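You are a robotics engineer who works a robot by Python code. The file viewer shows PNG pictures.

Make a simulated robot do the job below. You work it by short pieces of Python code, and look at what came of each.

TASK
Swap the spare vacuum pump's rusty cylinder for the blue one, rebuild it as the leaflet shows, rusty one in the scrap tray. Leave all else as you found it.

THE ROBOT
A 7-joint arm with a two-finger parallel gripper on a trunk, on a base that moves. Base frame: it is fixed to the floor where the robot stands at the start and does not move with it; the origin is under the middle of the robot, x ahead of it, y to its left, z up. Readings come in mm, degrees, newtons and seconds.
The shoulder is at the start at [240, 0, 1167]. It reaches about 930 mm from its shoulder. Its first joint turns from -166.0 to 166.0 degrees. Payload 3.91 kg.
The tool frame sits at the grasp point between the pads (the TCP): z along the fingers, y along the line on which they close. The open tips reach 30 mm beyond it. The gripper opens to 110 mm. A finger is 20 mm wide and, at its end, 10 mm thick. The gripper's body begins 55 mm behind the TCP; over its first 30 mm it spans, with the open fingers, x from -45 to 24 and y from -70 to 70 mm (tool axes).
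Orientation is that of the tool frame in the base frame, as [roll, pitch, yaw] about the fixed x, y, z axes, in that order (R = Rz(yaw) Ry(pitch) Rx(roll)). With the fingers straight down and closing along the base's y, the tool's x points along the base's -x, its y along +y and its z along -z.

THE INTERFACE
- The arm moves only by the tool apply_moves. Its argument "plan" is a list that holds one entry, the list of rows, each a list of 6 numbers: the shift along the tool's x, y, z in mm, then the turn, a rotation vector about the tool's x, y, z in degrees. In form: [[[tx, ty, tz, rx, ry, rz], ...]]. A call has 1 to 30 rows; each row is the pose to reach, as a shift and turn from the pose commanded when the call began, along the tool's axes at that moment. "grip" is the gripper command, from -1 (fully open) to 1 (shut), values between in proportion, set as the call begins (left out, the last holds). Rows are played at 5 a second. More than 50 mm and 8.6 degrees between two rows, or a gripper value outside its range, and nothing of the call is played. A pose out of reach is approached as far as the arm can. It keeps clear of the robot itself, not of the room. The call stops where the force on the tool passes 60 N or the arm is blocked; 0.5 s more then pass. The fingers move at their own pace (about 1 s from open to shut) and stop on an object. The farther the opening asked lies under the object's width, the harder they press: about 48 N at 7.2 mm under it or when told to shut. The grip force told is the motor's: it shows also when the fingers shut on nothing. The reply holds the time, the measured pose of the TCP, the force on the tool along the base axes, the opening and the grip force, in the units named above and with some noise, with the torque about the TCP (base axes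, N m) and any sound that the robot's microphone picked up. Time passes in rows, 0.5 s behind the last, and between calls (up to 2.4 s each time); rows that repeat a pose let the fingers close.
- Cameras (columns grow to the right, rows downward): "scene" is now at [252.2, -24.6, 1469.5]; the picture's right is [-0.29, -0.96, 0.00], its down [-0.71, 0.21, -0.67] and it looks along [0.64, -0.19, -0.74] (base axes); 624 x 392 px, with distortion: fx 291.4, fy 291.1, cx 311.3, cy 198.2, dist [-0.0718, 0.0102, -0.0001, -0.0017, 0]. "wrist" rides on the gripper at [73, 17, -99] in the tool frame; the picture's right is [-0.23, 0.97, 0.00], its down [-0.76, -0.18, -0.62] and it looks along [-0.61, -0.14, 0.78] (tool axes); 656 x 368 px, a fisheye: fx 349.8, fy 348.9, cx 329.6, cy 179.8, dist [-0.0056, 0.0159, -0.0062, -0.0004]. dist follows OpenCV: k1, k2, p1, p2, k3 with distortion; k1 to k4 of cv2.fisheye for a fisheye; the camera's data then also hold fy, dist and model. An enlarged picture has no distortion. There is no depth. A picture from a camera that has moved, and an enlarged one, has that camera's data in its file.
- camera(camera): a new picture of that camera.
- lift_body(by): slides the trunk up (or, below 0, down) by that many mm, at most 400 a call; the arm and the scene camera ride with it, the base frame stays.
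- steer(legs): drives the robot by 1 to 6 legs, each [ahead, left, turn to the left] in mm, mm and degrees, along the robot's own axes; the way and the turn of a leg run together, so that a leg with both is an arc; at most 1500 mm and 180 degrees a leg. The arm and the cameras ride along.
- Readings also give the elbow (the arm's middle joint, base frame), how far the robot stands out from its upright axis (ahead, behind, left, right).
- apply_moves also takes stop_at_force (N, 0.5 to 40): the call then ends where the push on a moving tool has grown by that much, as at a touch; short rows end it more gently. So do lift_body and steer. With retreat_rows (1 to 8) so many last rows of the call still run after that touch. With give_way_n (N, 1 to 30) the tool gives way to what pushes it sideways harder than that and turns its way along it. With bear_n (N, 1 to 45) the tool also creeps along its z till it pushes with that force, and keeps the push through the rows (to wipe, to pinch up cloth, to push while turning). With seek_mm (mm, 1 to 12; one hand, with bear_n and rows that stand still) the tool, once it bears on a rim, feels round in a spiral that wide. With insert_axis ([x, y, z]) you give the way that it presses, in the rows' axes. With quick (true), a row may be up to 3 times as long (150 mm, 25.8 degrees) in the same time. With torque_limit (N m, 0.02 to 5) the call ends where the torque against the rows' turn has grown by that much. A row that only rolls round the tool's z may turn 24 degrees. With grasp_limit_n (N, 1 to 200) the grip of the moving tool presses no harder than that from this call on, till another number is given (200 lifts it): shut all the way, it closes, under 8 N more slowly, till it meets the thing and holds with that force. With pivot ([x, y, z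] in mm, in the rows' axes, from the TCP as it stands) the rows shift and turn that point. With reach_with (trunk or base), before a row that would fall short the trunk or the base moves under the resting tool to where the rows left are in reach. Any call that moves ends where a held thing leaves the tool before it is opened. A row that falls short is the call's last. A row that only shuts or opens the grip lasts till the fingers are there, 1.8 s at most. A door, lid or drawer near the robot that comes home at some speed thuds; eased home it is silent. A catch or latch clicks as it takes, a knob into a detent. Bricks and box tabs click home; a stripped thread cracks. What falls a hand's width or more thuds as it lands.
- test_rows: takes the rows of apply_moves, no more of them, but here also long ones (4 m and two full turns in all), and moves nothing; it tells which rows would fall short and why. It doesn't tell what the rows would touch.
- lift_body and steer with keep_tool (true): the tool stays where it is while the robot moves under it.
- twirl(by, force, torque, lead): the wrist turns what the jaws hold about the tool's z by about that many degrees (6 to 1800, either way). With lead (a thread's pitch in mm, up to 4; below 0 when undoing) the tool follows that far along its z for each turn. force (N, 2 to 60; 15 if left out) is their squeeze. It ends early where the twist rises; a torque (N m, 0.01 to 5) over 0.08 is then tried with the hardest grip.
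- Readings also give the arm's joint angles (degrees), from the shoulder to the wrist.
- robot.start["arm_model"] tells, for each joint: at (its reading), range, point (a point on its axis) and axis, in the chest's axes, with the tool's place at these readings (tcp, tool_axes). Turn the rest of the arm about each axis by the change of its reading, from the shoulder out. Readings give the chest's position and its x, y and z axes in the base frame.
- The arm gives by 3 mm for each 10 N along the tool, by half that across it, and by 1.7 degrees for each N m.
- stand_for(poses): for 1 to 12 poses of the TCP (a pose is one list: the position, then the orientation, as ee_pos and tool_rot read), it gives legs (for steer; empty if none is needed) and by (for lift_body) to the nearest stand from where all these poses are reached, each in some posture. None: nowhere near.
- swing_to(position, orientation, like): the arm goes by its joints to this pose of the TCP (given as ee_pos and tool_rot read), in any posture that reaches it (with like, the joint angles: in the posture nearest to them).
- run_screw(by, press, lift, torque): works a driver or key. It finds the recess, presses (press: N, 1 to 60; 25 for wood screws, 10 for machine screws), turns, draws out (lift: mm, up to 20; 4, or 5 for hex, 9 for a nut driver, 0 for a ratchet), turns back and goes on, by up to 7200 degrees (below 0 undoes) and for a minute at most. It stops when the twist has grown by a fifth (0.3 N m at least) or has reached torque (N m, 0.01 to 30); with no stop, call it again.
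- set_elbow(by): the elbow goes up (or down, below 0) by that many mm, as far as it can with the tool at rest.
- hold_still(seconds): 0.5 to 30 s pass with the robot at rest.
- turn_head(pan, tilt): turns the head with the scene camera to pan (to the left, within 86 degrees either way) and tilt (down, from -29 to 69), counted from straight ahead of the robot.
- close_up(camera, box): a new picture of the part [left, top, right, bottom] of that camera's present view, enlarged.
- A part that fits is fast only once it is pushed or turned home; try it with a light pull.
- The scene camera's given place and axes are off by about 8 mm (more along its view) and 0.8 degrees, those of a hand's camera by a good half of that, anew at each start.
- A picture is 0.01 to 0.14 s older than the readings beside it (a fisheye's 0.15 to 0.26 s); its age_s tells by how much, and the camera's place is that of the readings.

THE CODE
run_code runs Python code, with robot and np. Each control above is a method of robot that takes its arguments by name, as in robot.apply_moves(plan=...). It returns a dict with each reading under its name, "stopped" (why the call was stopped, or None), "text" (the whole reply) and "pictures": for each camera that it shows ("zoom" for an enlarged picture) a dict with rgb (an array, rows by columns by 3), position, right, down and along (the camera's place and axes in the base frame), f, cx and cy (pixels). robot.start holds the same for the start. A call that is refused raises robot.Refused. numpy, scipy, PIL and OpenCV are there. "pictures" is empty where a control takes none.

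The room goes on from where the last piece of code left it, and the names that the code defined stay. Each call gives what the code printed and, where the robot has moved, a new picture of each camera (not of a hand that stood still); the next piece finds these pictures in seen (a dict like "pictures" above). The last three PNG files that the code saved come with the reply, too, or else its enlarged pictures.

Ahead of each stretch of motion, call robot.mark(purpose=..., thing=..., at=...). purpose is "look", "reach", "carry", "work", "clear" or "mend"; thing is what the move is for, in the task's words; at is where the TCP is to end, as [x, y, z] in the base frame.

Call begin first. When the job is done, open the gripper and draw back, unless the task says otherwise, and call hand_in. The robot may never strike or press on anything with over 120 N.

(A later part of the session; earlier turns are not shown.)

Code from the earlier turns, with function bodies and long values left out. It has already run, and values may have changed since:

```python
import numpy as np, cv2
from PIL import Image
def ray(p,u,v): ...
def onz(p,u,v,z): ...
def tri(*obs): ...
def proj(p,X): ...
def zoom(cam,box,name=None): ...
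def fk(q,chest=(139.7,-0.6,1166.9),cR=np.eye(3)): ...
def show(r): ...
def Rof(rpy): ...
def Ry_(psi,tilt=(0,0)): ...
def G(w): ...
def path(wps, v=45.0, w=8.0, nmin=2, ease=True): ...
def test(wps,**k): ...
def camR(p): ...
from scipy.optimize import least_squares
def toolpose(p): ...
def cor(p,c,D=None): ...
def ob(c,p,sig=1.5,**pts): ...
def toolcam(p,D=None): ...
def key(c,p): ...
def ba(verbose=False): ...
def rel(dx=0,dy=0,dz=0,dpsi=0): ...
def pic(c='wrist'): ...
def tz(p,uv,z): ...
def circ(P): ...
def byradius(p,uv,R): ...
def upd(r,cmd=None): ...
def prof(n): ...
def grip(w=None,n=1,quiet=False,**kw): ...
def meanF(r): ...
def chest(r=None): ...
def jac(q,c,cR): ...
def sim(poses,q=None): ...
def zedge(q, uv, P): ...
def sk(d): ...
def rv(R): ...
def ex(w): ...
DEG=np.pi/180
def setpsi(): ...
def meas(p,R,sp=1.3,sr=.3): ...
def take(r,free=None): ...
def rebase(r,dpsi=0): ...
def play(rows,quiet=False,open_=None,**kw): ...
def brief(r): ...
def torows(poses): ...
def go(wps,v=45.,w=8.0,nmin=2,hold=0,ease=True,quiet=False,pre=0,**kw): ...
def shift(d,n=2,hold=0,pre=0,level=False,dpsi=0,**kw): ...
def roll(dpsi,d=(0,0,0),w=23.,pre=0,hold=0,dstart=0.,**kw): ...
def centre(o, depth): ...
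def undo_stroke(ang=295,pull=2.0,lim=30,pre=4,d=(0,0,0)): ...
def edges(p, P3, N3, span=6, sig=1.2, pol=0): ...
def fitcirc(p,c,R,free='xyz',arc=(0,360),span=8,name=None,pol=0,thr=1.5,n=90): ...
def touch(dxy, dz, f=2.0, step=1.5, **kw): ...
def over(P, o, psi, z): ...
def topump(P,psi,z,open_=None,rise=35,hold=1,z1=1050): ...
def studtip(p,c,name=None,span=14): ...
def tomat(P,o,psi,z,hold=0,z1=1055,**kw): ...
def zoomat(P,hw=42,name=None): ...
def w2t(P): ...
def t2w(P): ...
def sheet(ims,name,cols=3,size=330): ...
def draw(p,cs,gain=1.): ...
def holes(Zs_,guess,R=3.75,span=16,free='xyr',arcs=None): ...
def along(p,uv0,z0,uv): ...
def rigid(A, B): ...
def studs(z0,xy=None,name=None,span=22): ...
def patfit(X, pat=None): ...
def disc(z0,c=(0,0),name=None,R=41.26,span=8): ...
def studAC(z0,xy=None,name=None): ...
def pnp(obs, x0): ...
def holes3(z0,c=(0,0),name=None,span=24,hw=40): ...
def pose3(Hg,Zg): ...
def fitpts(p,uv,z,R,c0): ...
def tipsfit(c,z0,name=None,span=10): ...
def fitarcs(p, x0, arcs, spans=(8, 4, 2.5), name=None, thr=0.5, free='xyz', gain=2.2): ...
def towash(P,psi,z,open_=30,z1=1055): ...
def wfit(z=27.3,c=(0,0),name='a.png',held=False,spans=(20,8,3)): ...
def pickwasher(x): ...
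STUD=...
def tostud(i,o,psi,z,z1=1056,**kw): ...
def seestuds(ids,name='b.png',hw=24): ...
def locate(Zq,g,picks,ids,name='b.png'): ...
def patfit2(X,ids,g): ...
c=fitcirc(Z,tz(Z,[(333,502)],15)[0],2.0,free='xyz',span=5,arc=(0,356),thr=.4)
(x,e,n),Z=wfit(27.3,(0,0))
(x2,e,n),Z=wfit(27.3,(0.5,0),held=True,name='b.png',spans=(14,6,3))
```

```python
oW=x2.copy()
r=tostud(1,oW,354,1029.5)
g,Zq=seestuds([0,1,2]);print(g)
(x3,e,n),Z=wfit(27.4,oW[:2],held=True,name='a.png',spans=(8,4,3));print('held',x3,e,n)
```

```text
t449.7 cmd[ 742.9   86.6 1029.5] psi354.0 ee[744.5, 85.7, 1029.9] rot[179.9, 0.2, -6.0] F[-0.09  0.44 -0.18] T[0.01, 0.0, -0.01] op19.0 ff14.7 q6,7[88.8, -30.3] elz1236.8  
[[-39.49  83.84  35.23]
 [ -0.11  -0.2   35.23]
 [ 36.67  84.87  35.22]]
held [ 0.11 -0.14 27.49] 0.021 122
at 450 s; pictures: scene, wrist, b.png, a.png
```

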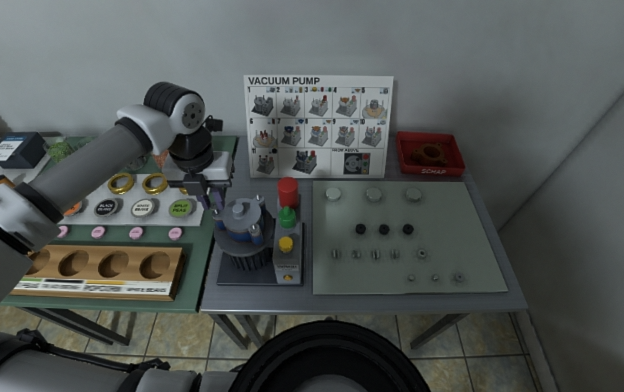

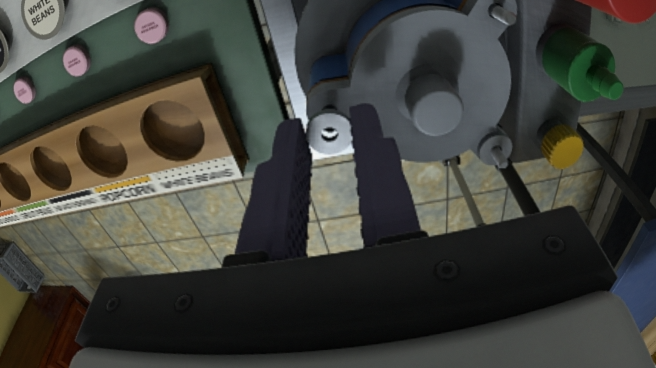

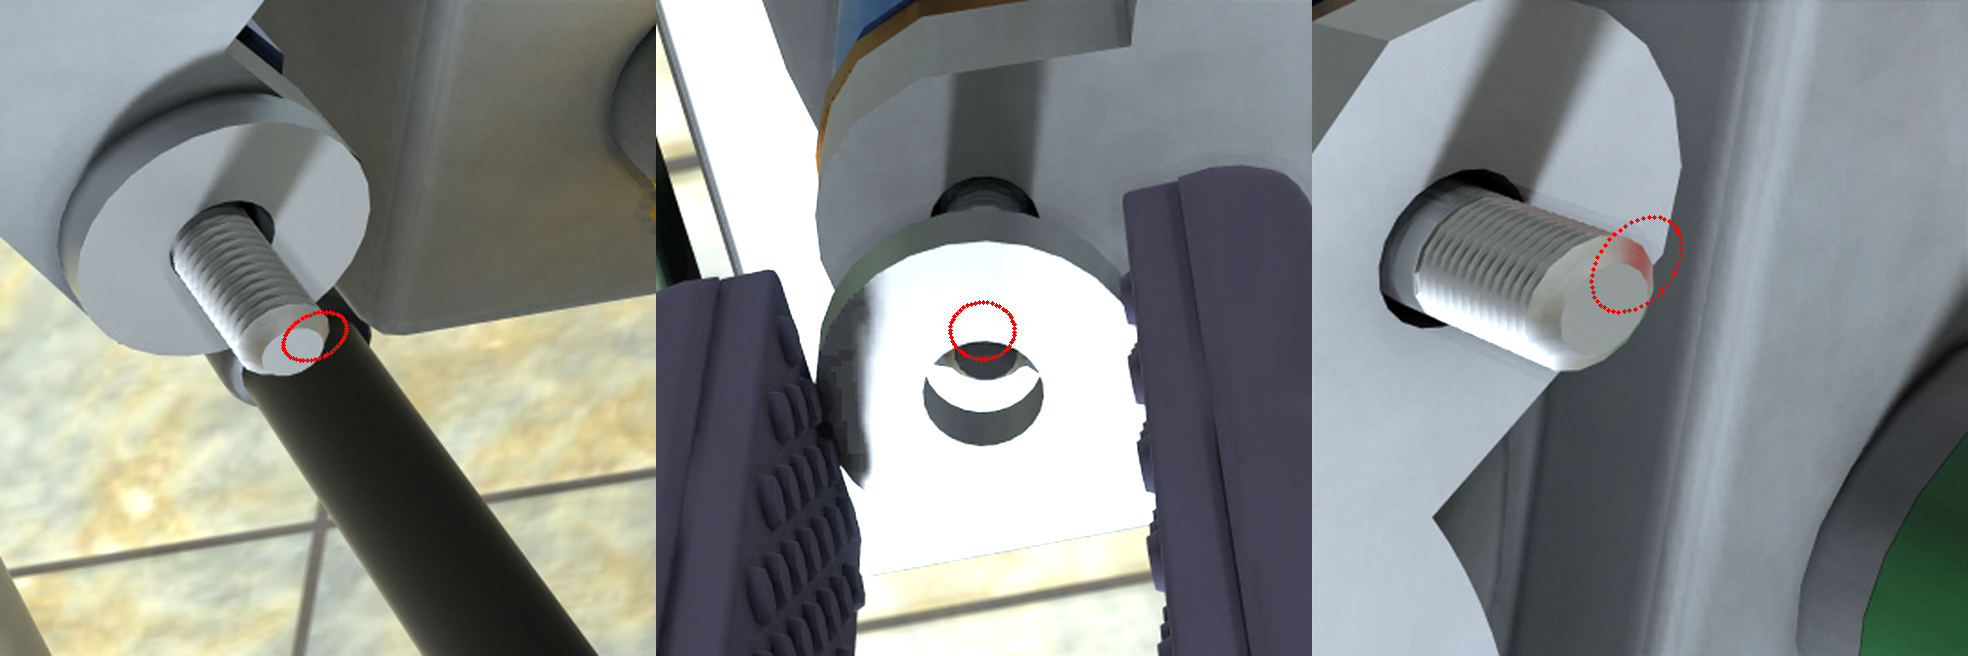

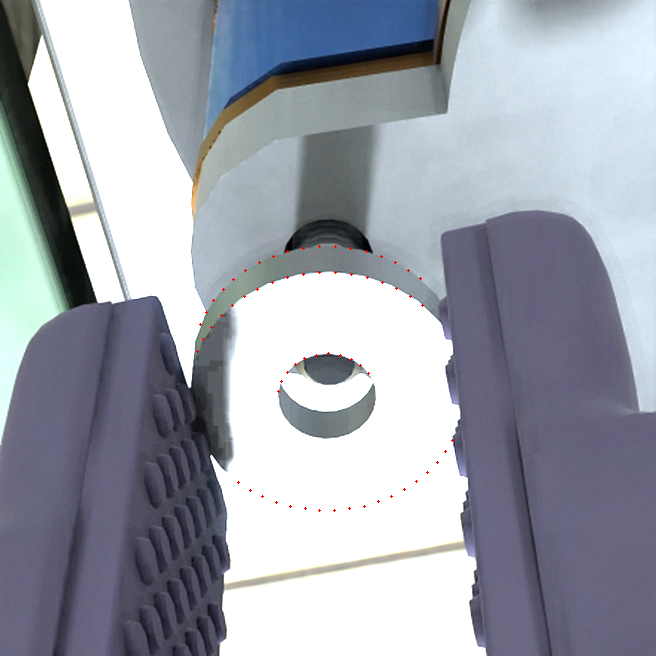

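```python
X,th=locate([Zq[0],Zq[2]],g,[(293,348),(294,305)],[0,2],name='a.png');print(X,th)
for z in (34.5,35.2,36): print(tz(Zq[1],[(329,351)],z)[0])
b=fitcirc(Zq[1],tz(Zq[1],[(329,351)],X[1][2])[0],2.0,free='xy',span=4,arc=(110,250),thr=.4);print(b)
Image.fromarray(draw(Zq[1],[b[0]],1.)).save('b.png')
```

```text
[[-41.56  83.1   36.44]
 [ -2.    -0.86  36.44]
 [ 34.6   84.3   36.44]] 90.61205376059462
[-1.14 -0.26 34.5 ]
[-1.54 -0.35 35.2 ]
[-1.99 -0.45 36.  ]
(array([-2.39, -0.54, 36.44,  2.  ]), 0.018, 71)
at 450 s; pictures: a.png, b.png
```

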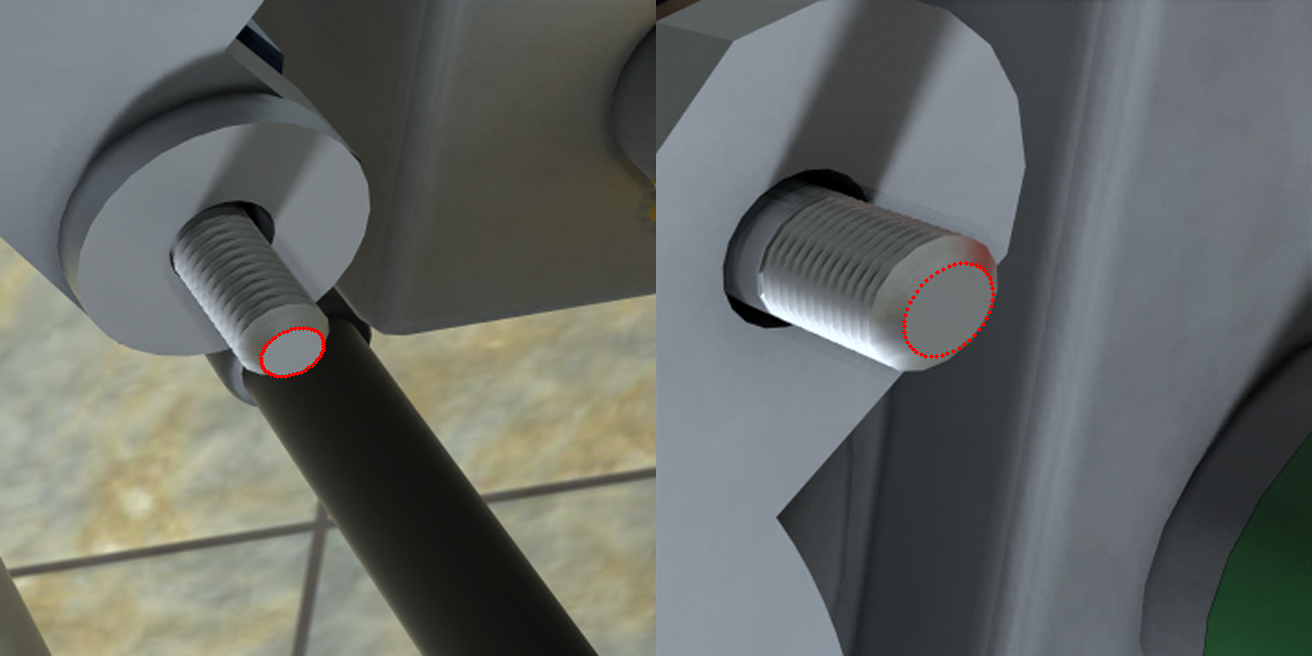

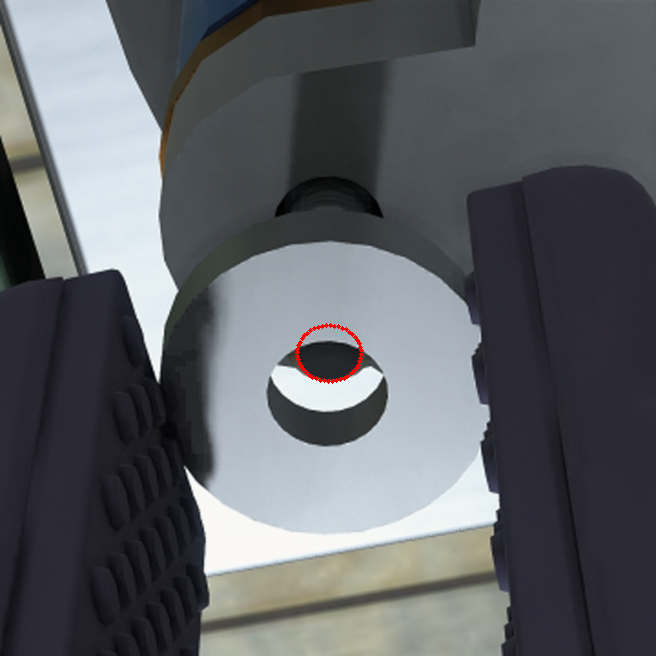

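```python
r=touch((-1.45,-0.3),12.0,f=5.,step=2.0)
(x3,e,n),Z=wfit(27.4,oW[:2],held=True,name='b.png',spans=(8,4,3));print('held',x3,e,n)
Image.fromarray(Z['rgb']).save('a.png')
```

```text
t451.3 cmd[ 741.6   87.  1017.6] psi354.0 ee[742.7, 87.2, 1018.0] rot[179.8, 0.1, -6.0] F[ 0.9 -0.2  0.9] T[-0.05, -0.03, 0.02] op19.0 ff14.6 q6,7[87.8, -30.2] elz1233.5  
held [ 0.16 -0.09 27.39] 0.02 120
at 451 s; pictures: scene, wrist, b.png, a.png
```

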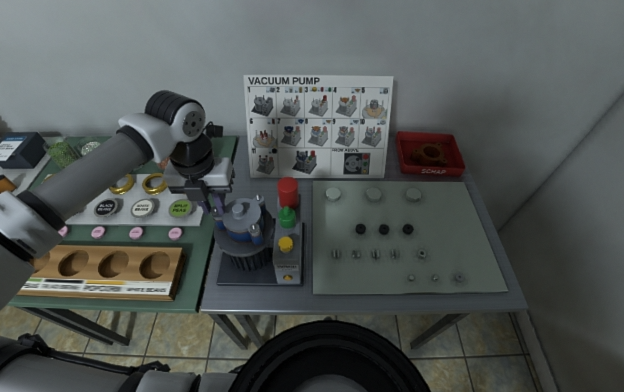

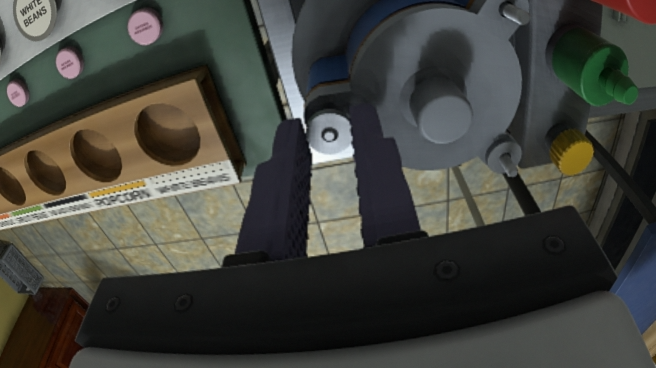

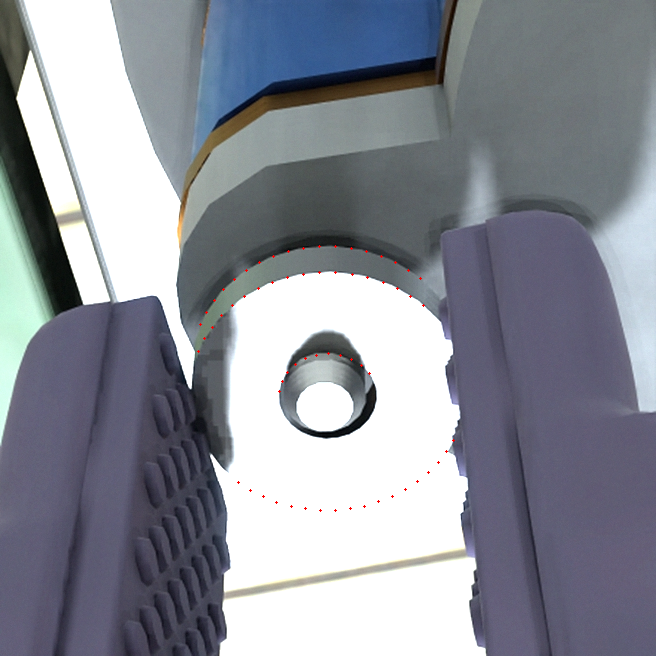

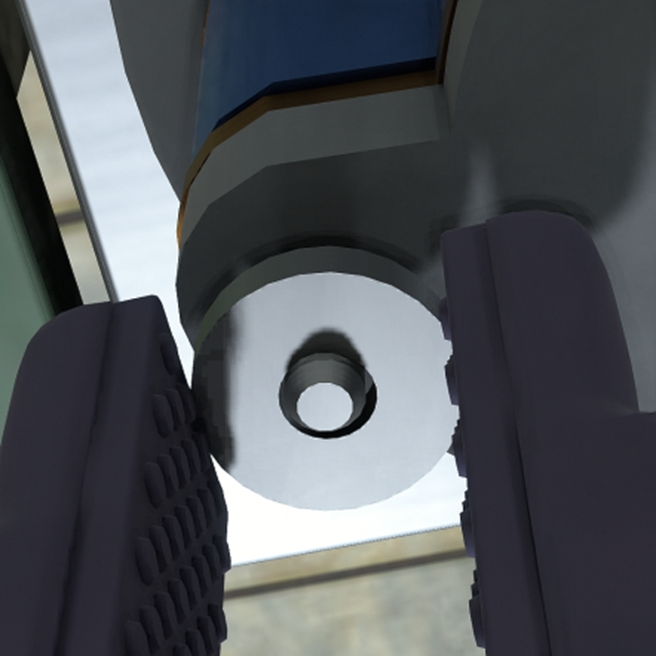

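```python
for z in (23.5,24.5,25.5): print(tz(Z,[(325,407)],z)[0])
r=touch((0.35,-0.15),10.8,f=6.,step=2.0)
(x3,e,n),Z=wfit(27.4,oW[:2],held=True,name='b.png',spans=(8,4,3));print('held',x3,e,n)
Image.fromarray(Z['rgb']).save('a.png')
```

```text
[ 1.63  0.06 23.5 ]
[ 1.03 -0.07 24.5 ]
[ 0.43 -0.21 25.5 ]
t453.2 cmd[ 742.    87.2 1012.2] psi354.0 ee[742.4, 87.6, 1012.6] rot[179.8, 0.2, -6.0] F[ 0.2  0.4 -0.9] T[0.04, -0.02, 0.01] op19.0 ff14.5 q6,7[87.4, -30.4] elz1231.0 | STOP: stopped in row 6: the force on the tool changed by as much as was asked; the commanded pos 
held [-0.47 -0.14 27.93] 0.052 117
at 453 s; pictures: scene, wrist, b.png, a.png
```

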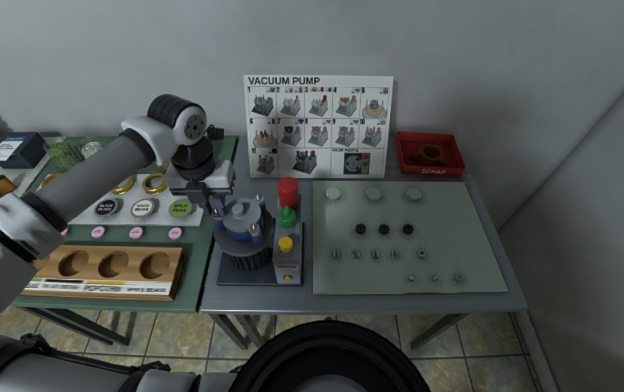

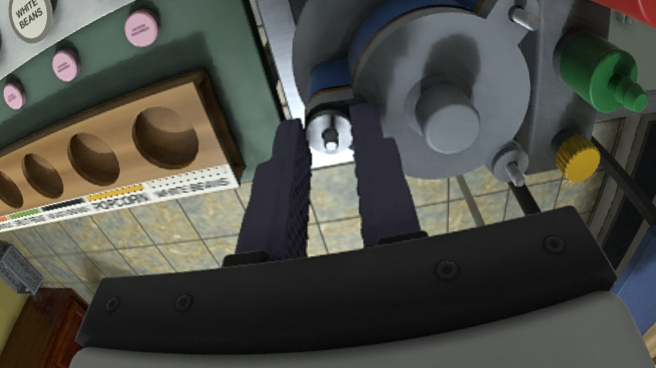

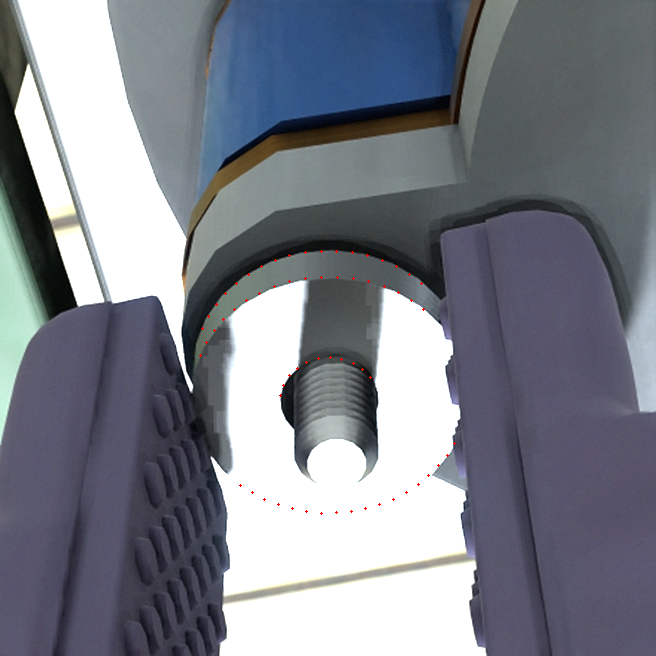

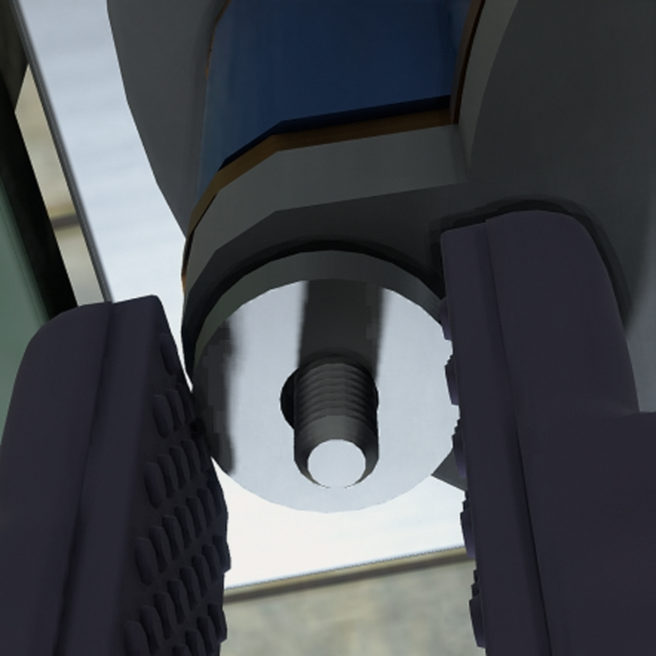

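```python
for z in (17.5,18,18.5,19,19.5): print(tz(Z,[(337,464)],z)[0])
print(fitcirc(Z,tz(Z,[(337,464)],18.5)[0],2.0,free='xyz',span=5,arc=(0,356),thr=.4))
Z2=zoom('wrist',[308,112,352,156],'a.png')
g,Zq=seestuds([0,2]);print(g)
```

```text
[ 0.6   0.66 17.5 ]
[ 0.28  0.59 18.  ]
[-0.04  0.52 18.5 ]
[-0.36  0.45 19.  ]
[-0.68  0.38 19.5 ]
(array([-0.49,  0.37, 19.31,  2.  ]), 0.019, 89)
[[-38.54  84.35  17.88]
 [  0.84   0.3   17.86]
 [ 37.62  85.37  17.85]]
at 453 s; pictures: a.png, b.png
```

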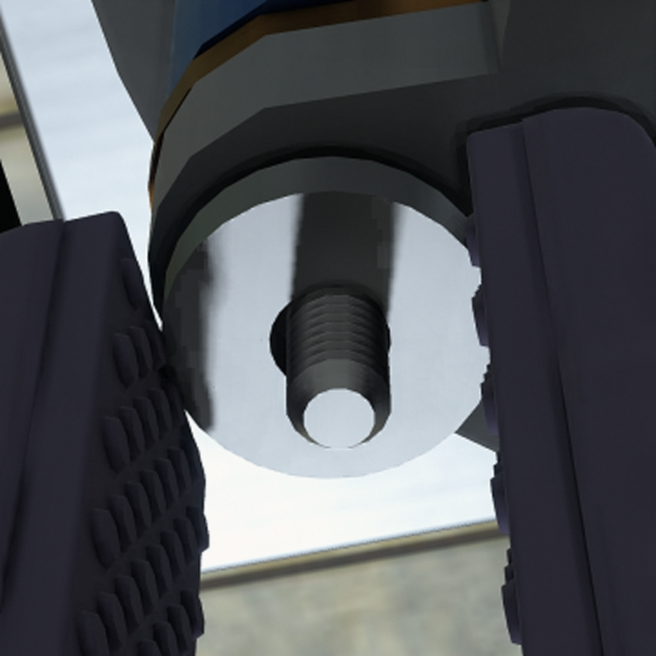

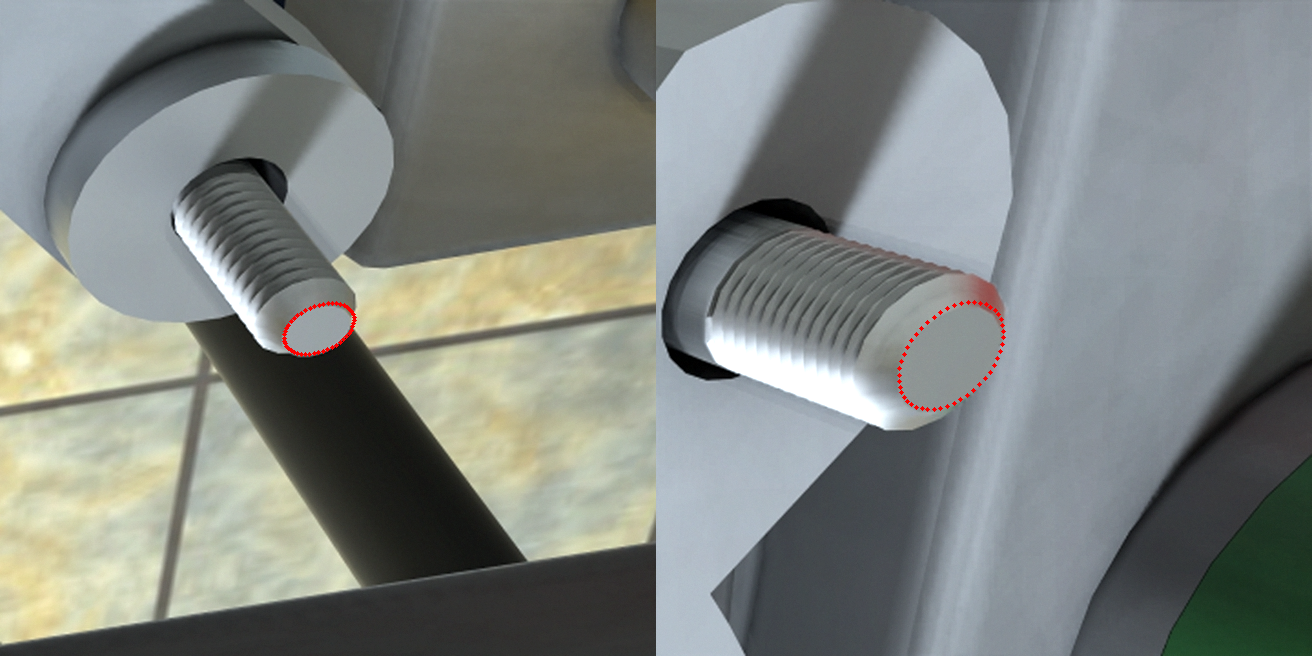

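```python
r=touch((0.2,0.45),5.2,f=6.,step=1.0)
(x3,e,n),Z=wfit(27.4,oW[:2],held=True,name='b.png',spans=(8,4,3));print('held',x3,e,n)
Image.fromarray(Z['rgb']).save('a.png')
```

```text
t454.7 cmd[ 742.1   86.8 1007.8] psi354.0 ee[742.6, 88.4, 1009.7] rot[179.9, 0.2, -6.0] F[0.7 0.  1.7] T[0.0, 0.0, -0.01] op19.4 ff15.8 q6,7[87.2, -30.5] elz1226.9  
held [-0.89 -0.27 28.61] 0.057 101
at 455 s; pictures: scene, wrist, b.png, a.png
```

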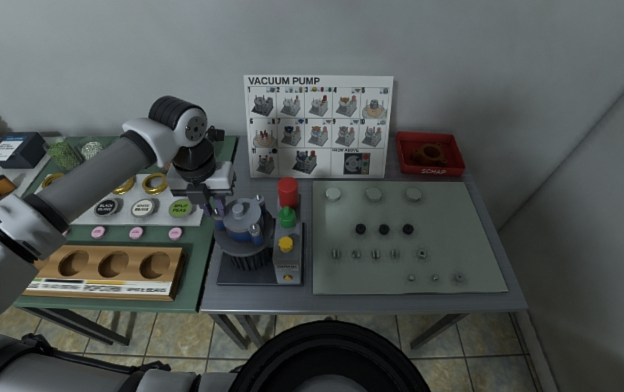

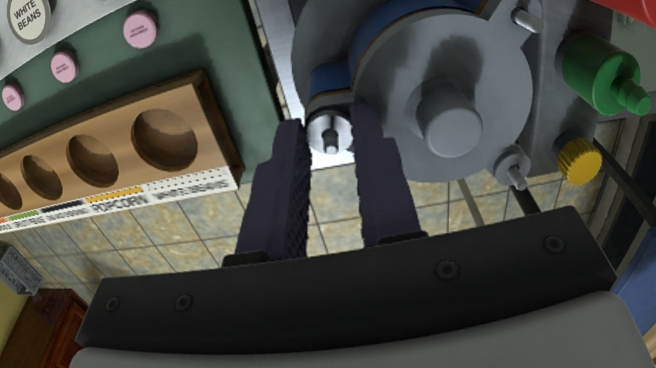

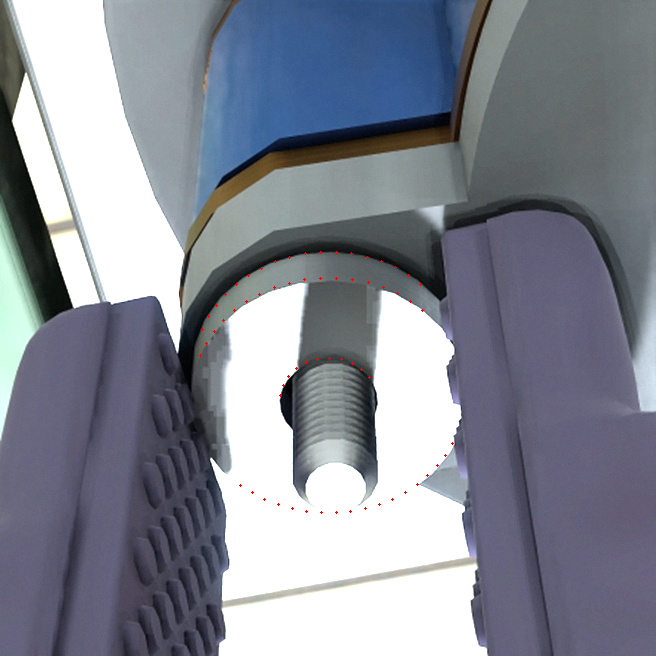

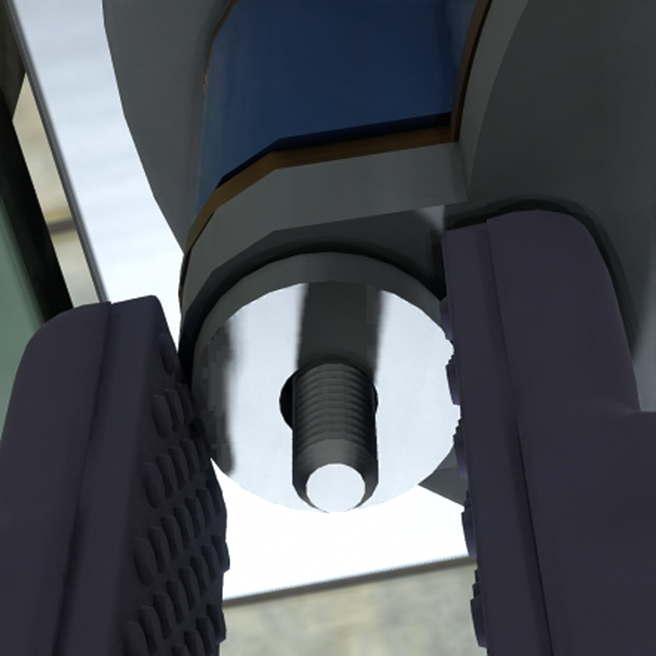

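```python
Z2=zoom('wrist',[300,104,360,164],'a.png')
def fitw3(p,x0,arcs,spans=(14,8,4),name='b.png',thr=.5,gain=1.3):
    # washer with tilt: x,y,z,ax,ay
    x=np.array([*x0[:3],0,0],float);q=toolcam(p);o=q['position']
    def Rm(y): return ex(np.array([y[3],y[4],0])*DEG)
    for sp in spans:
        D=[];DZ=[];RR=[]
        for dz,R,a0,a1 in arcs:
            a=np.radians(np.linspace(a0,a1,int(abs(a1-a0)/4*R/10)+8));N=np.c_[np.cos(a),np.sin(a),0*a]
            E,s=edges(p,x[:3]+([0,0,dz]+R*N)@Rm(x).T,N@Rm(x).T,sp)
            for e in E[s>thr]: D.append(ray(q,*e)[1]);DZ.append(dz);RR.append(R)
        D=np.array(D);DZ=np.array(DZ);RR=np.array(RR)
        def res(y):
            M=Rm(y);ol=M.T@(o-y[:3]);Dl=D@M;P=ol+Dl*((DZ-ol[2])/Dl[:,2])[:,None];return np.linalg.norm(P[:,:2],axis=1)-RR
        so=least_squares(res,x,loss='cauchy',f_scale=.06);x=so.x
    im=np.clip(p['rgb']*float(gain),0,255).astype(np.uint8).copy()
    for dz,R,a0,a1 in arcs:
        a=np.radians(np.linspace(a0,a1,int(abs(a1-a0)/6*R/10)+5))
        for u in proj(q,x[:3]+([0,0,dz]+R*np.c_[np.cos(a),np.sin(a),0*a])@Rm(x).T): cv2.circle(im,tuple(int(round(k)) for k in u),2,(255,0,0),-1)
    Image.fromarray(im).save(name)
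    return x,round(float(np.median(np.abs(res(x)))),3),len(D)
print(fitw3(Z2,(0,0,27.5),[(0,10,125,235),(3.9,10,-55,55),(0,3.54,-110,-20),(0,10,-55,55)]))
print(fitcirc(Z,tz(Z,[(336,488)],16)[0],2.0,free='xyz',span=5,arc=(0,356),thr=.4))
for z in (15,15.5,16,16.5): print(tz(Z,[(336,488)],z)[0])
```

```text
(array([ 0.05, -0.03, 26.71,  0.23,  2.69]), 0.017, 116)
(array([ 0.29,  0.44, 15.07,  2.  ]), 0.019, 89)
[ 0.33  0.51 15.  ]
[ 0.    0.44 15.5 ]
[-0.32  0.37 16.  ]
[-0.65  0.29 16.5 ]
at 455 s; pictures: a.png, b.png
```

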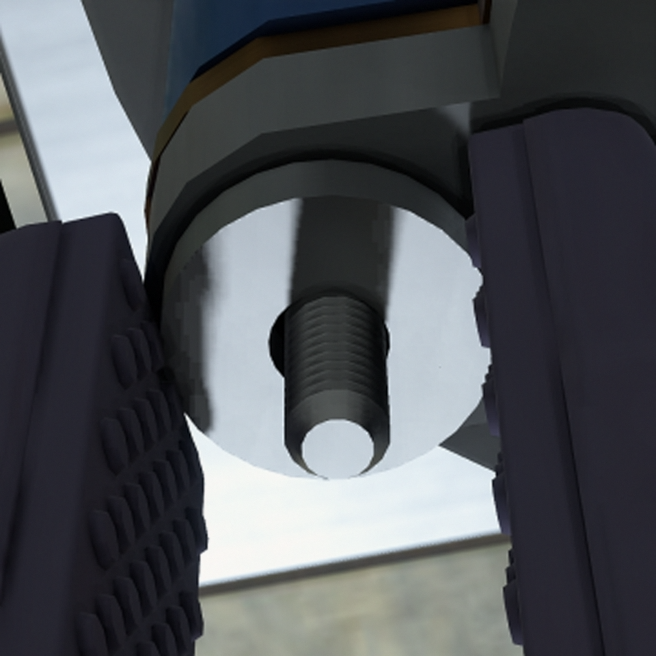

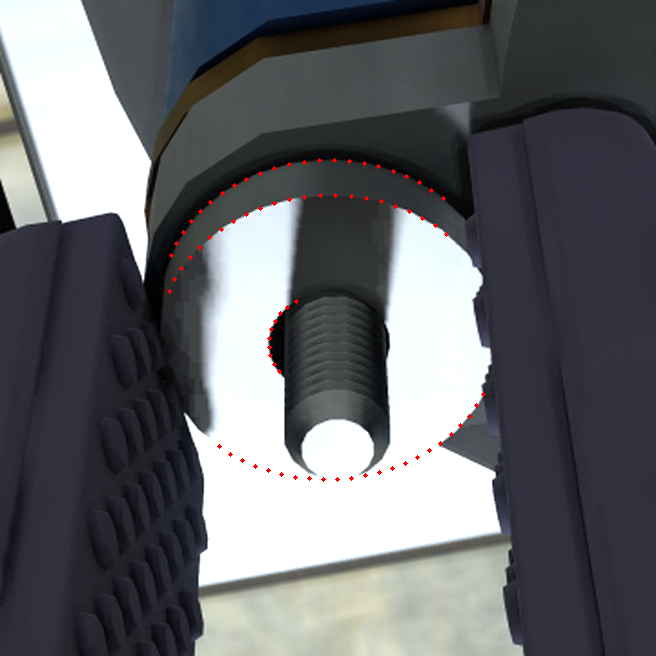

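```python
r=touch((0.1,0.35),1.8,f=7.,step=0.6)
Z=zoom('wrist',[275,70,385,180],'a.png');Z2=zoom('wrist',[300,104,360,164])
print(fitw3(Z2,(0,0,26.7),[(0,10,125,235),(3.9,10,-55,55),(0,3.54,-110,-20),(0,10,-55,55)]))
```

```text
t455.9 cmd[ 742.1   86.7 1008.4] psi354.0 ee[742.2, 86.7, 1010.1] rot[179.9, 0.2, -6.0] F[ 0.8  0.  -0.3] T[0.0, 0.04, 0.01] op19.4 ff15.3 q6,7[87.2, -30.6] elz1225.5 | STOP: stopped in row 3: the force on the tool changed by as much as was asked; the commanded pos 
(array([ 0.11, -0.04, 26.73,  0.23,  0.46]), 0.019, 112)
at 456 s; pictures: scene, wrist, a.png, b.png
```

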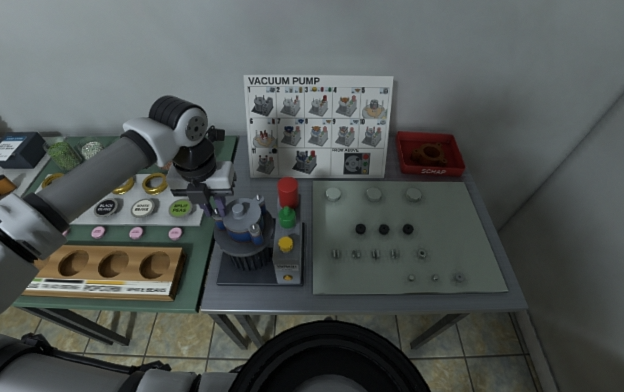

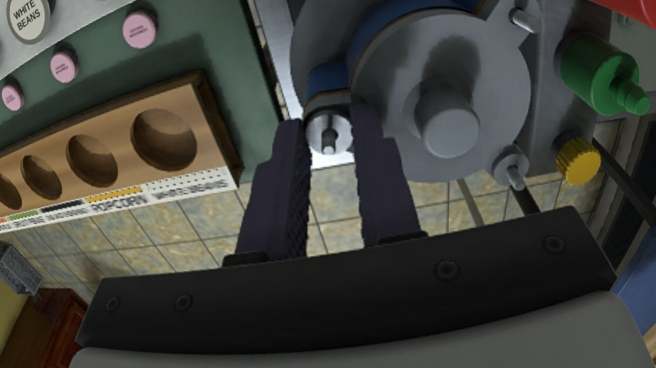

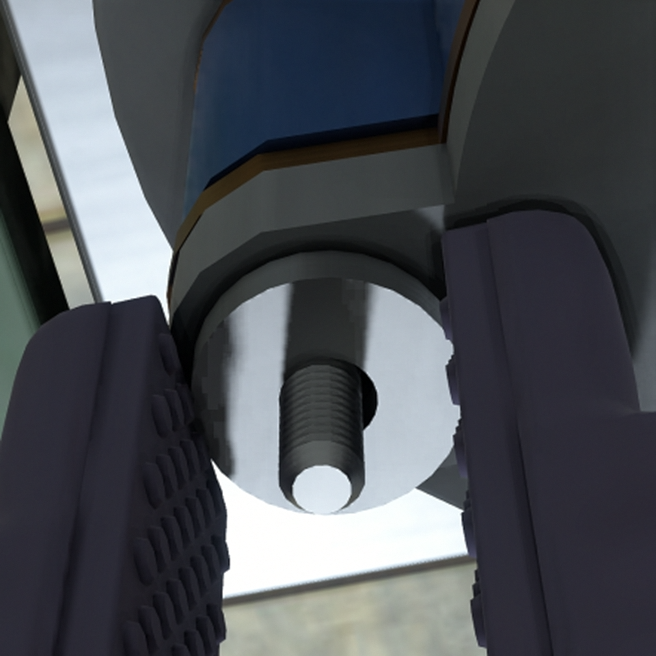

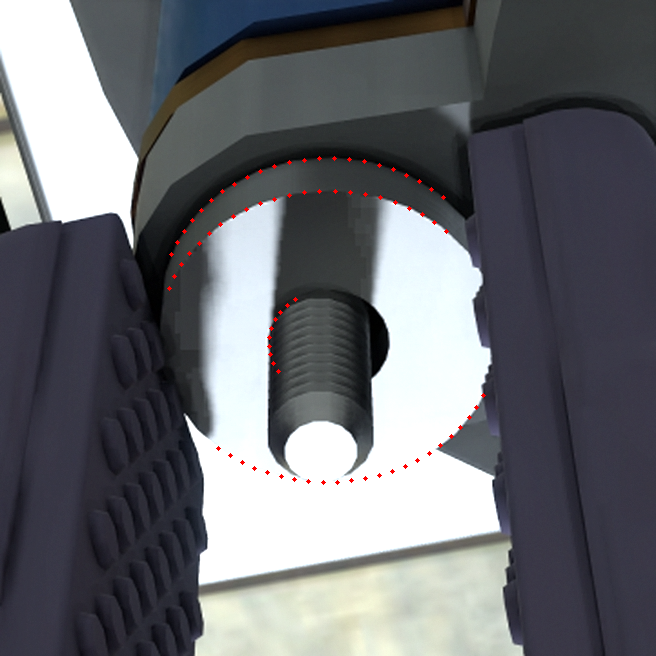

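```python
robot.mark(purpose='clear',thing='second washer',at=[742.1,86.7,1030])
r=play([[0]*6]*3,open_=30)
Z=zoom('wrist',[275,70,385,180],'a.png');Z2=zoom('wrist',[300,104,360,164])
w=fitw3(Z2,(0,0,27.5),[(0,10,100,260),(3.9,10,-65,65),(0,10,-75,75)]);print(w)
```

```text
t456.8 cmd[ 742.2   86.6 1009. ] psi354.0 ee[743.1, 85.9, 1011.1] rot[179.9, 0.2, -6.0] F[-0.31  0.08 -0.01] T[-0.01, 0.04, -0.02] op30.4 ff0.1 q6,7[87.3, -30.5] elz1225.5  
(array([-3.42, -0.81, 33.12, -1.26,  8.32]), 0.059, 115)
at 457 s; pictures: scene, wrist, a.png, b.png
```

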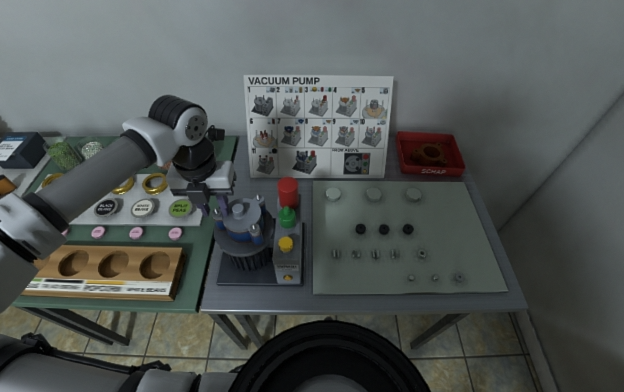

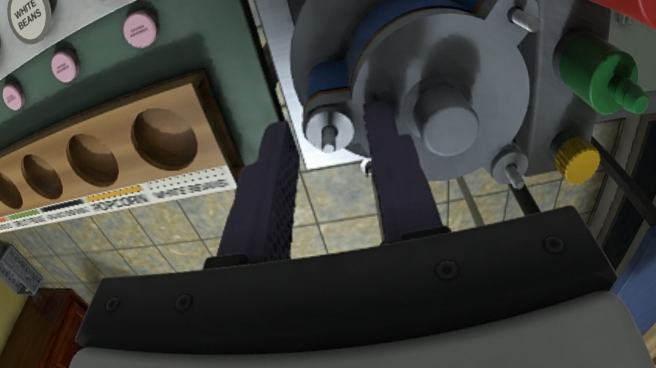

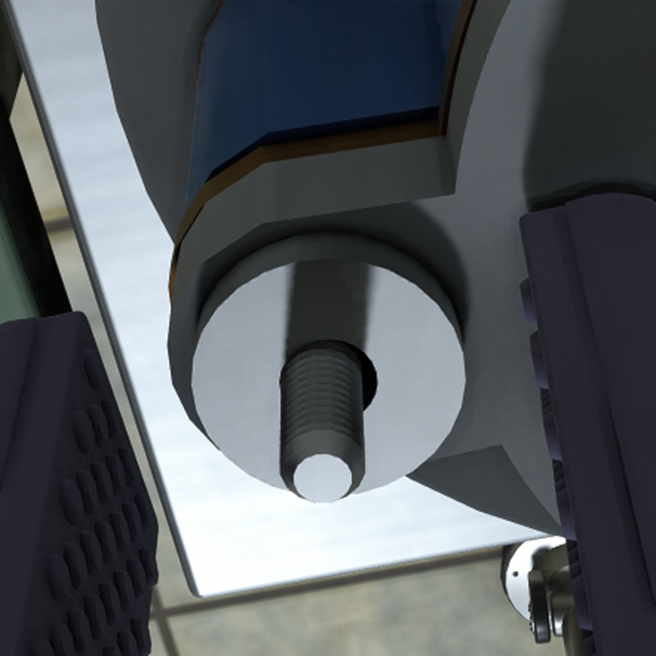

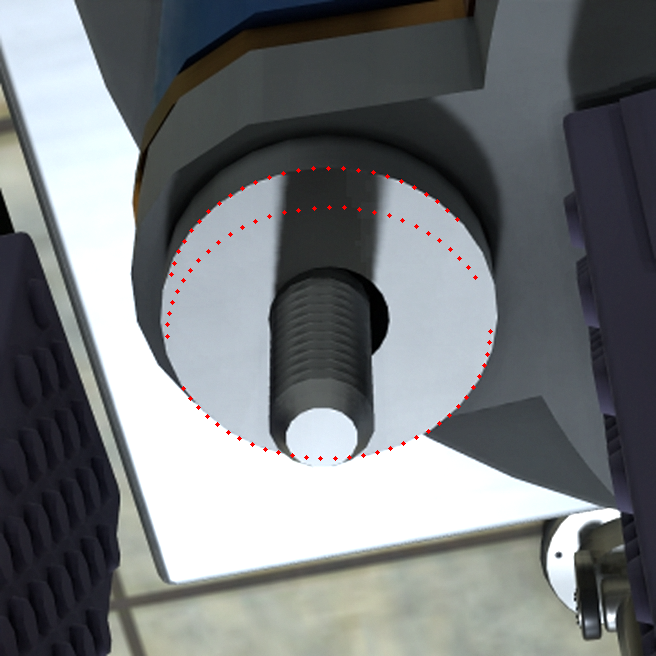

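```python
robot.mark(purpose='reach',thing='third washer',at=[599.5,-465.5,846.6])
r=towash((599.6,-465.3),325,846.6)
(x,e,n),Z=wfit(27.3,(0,0));print(x,e,n)
```

```text
t460.9 cmd[ 599.8 -465.4  846.6] psi325.0 ee[600.7, -465.3, 846.8] rot[-179.8, 0.1, -35.1] F[-0.35  0.33 -0.53] T[0.02, -0.01, 0.0] op30.4 ff0.0 q6,7[71.4, -80.1] elz1167.1  
[-2.   -0.15 27.18] 0.02 134
at 461 s; pictures: scene, wrist, a.png
```

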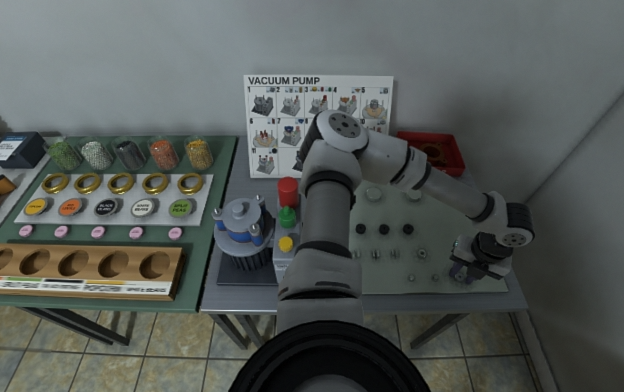

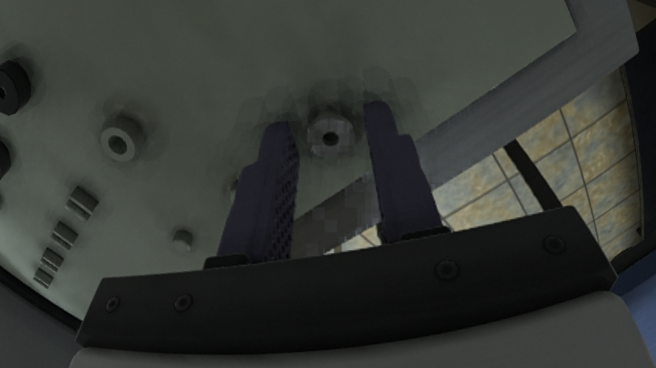

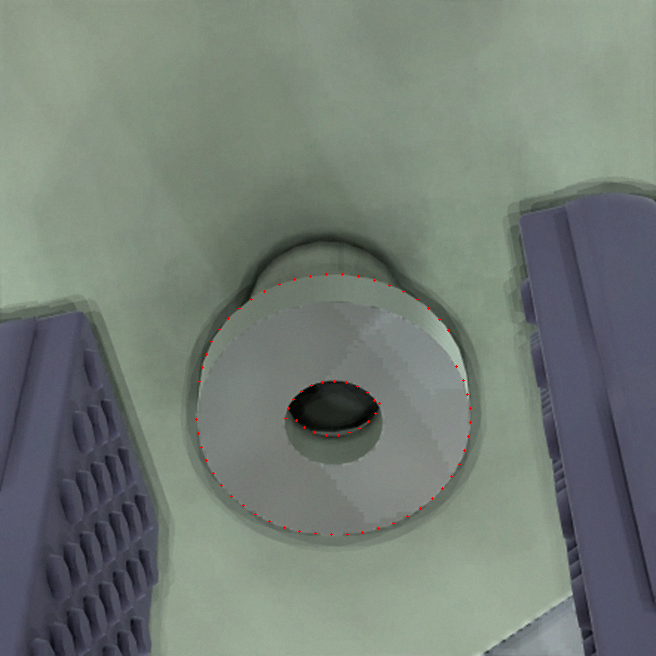

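```python
r=play([[-1.1,0,0.1,0,0,0]]*7,grip=1.0,grasp_limit_n=18)
robot.mark(purpose='carry',thing='third washer',at=[770.4,-1.7,1008.5])
r=shift((0,0,8),n=3,hold=2)
(x2,e,n),Z=wfit(27.3,(-0.5,0),held=True,name='b.png',spans=(14,6,3));print('held',x2,e,n)
```

```text
t462.8 cmd[ 599.  -464.9  846.6] psi325.0 ee[600.7, -466.0, 847.8] rot[-179.8, 0.0, -35.1] F[0.02 0.14 0.01] T[0.01, 0.0, -0.02] op17.9 ff14.5 q6,7[71.4, -80.3] elz1172.4  
t463.9 cmd[ 598.9 -464.9  854.8] psi325.0 ee[598.0, -465.7, 856.4] rot[-179.9, 0.0, -35.1] F[ 0.01 -0.46 -0.16] T[0.0, -0.01, -0.05] op17.9 ff14.2 q6,7[71.9, -80.4] elz1175.6  
held [-2.07 -0.26 28.21] 0.043 118
at 464 s; pictures: scene, wrist, b.png
```

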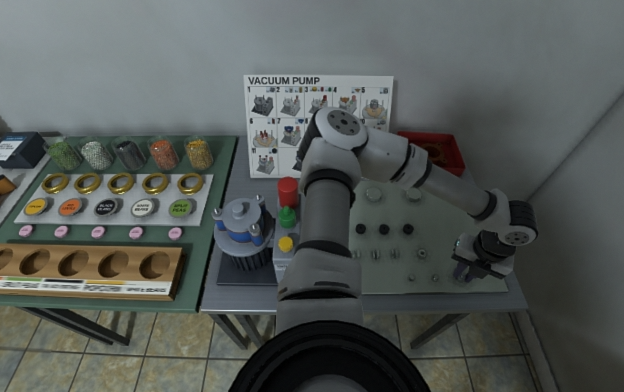

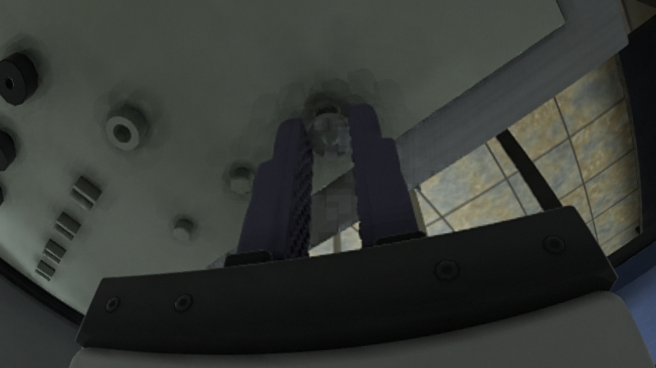

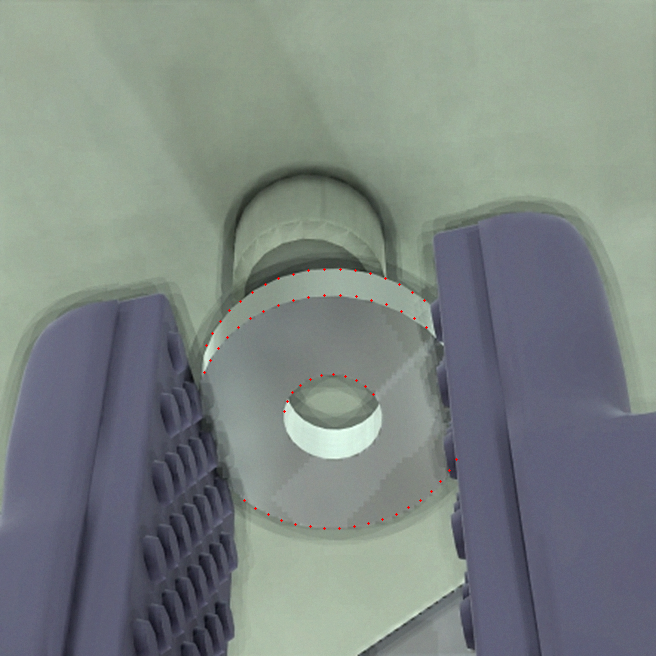

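```python
Z2=zoom('wrist',[298,104,362,168])
print(fitw3(Z2,x2,[(0,10,125,235),(3.9,10,-55,55),(0,3.54,-180,175),(0,10,-55,55)],spans=(8,5,3),gain=2.2))
```

```text
(array([-1.33, -0.03, 26.72, -2.43,  0.26]), 0.03, 136)
at 464 s; pictures: b.png
```

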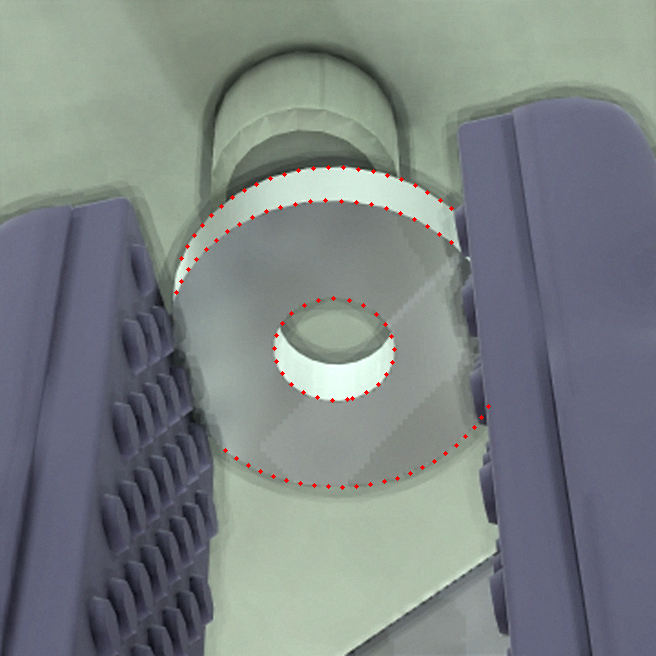

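```python
oW=np.array([-1.55,-0.1,27.2])
r=tostud(2,oW,400,1029.3)
g,Zq=seestuds([0,1,2]);print(g)
Z2=zoom('wrist',[298,104,362,168])
print(fitw3(Z2,oW,[(0,10,125,235),(3.9,10,-55,55),(0,3.54,-180,175),(0,10,-55,55)],spans=(8,5,3),gain=1.0,name='a.png'))
```

```text
t467.6 cmd[ 771.6   -0.8 1029.5] psi400.0 ee[770.5, -1.0, 1031.4] rot[179.9, 0.0, 39.7] F[-0.44 -0.11 -0.46] T[0.0, -0.03, -0.01] op17.9 ff14.8 q6,7[84.3, -87.4] elz1262.3  
[[-53.62 -55.58  35.21]
 [ 34.2  -85.63  35.22]
 [ -1.46  -0.07  35.22]]
(array([-1.5 , -0.1 , 27.03, -1.91,  0.1 ]), 0.033, 137)
at 468 s; pictures: scene, wrist, b.png, a.png
```

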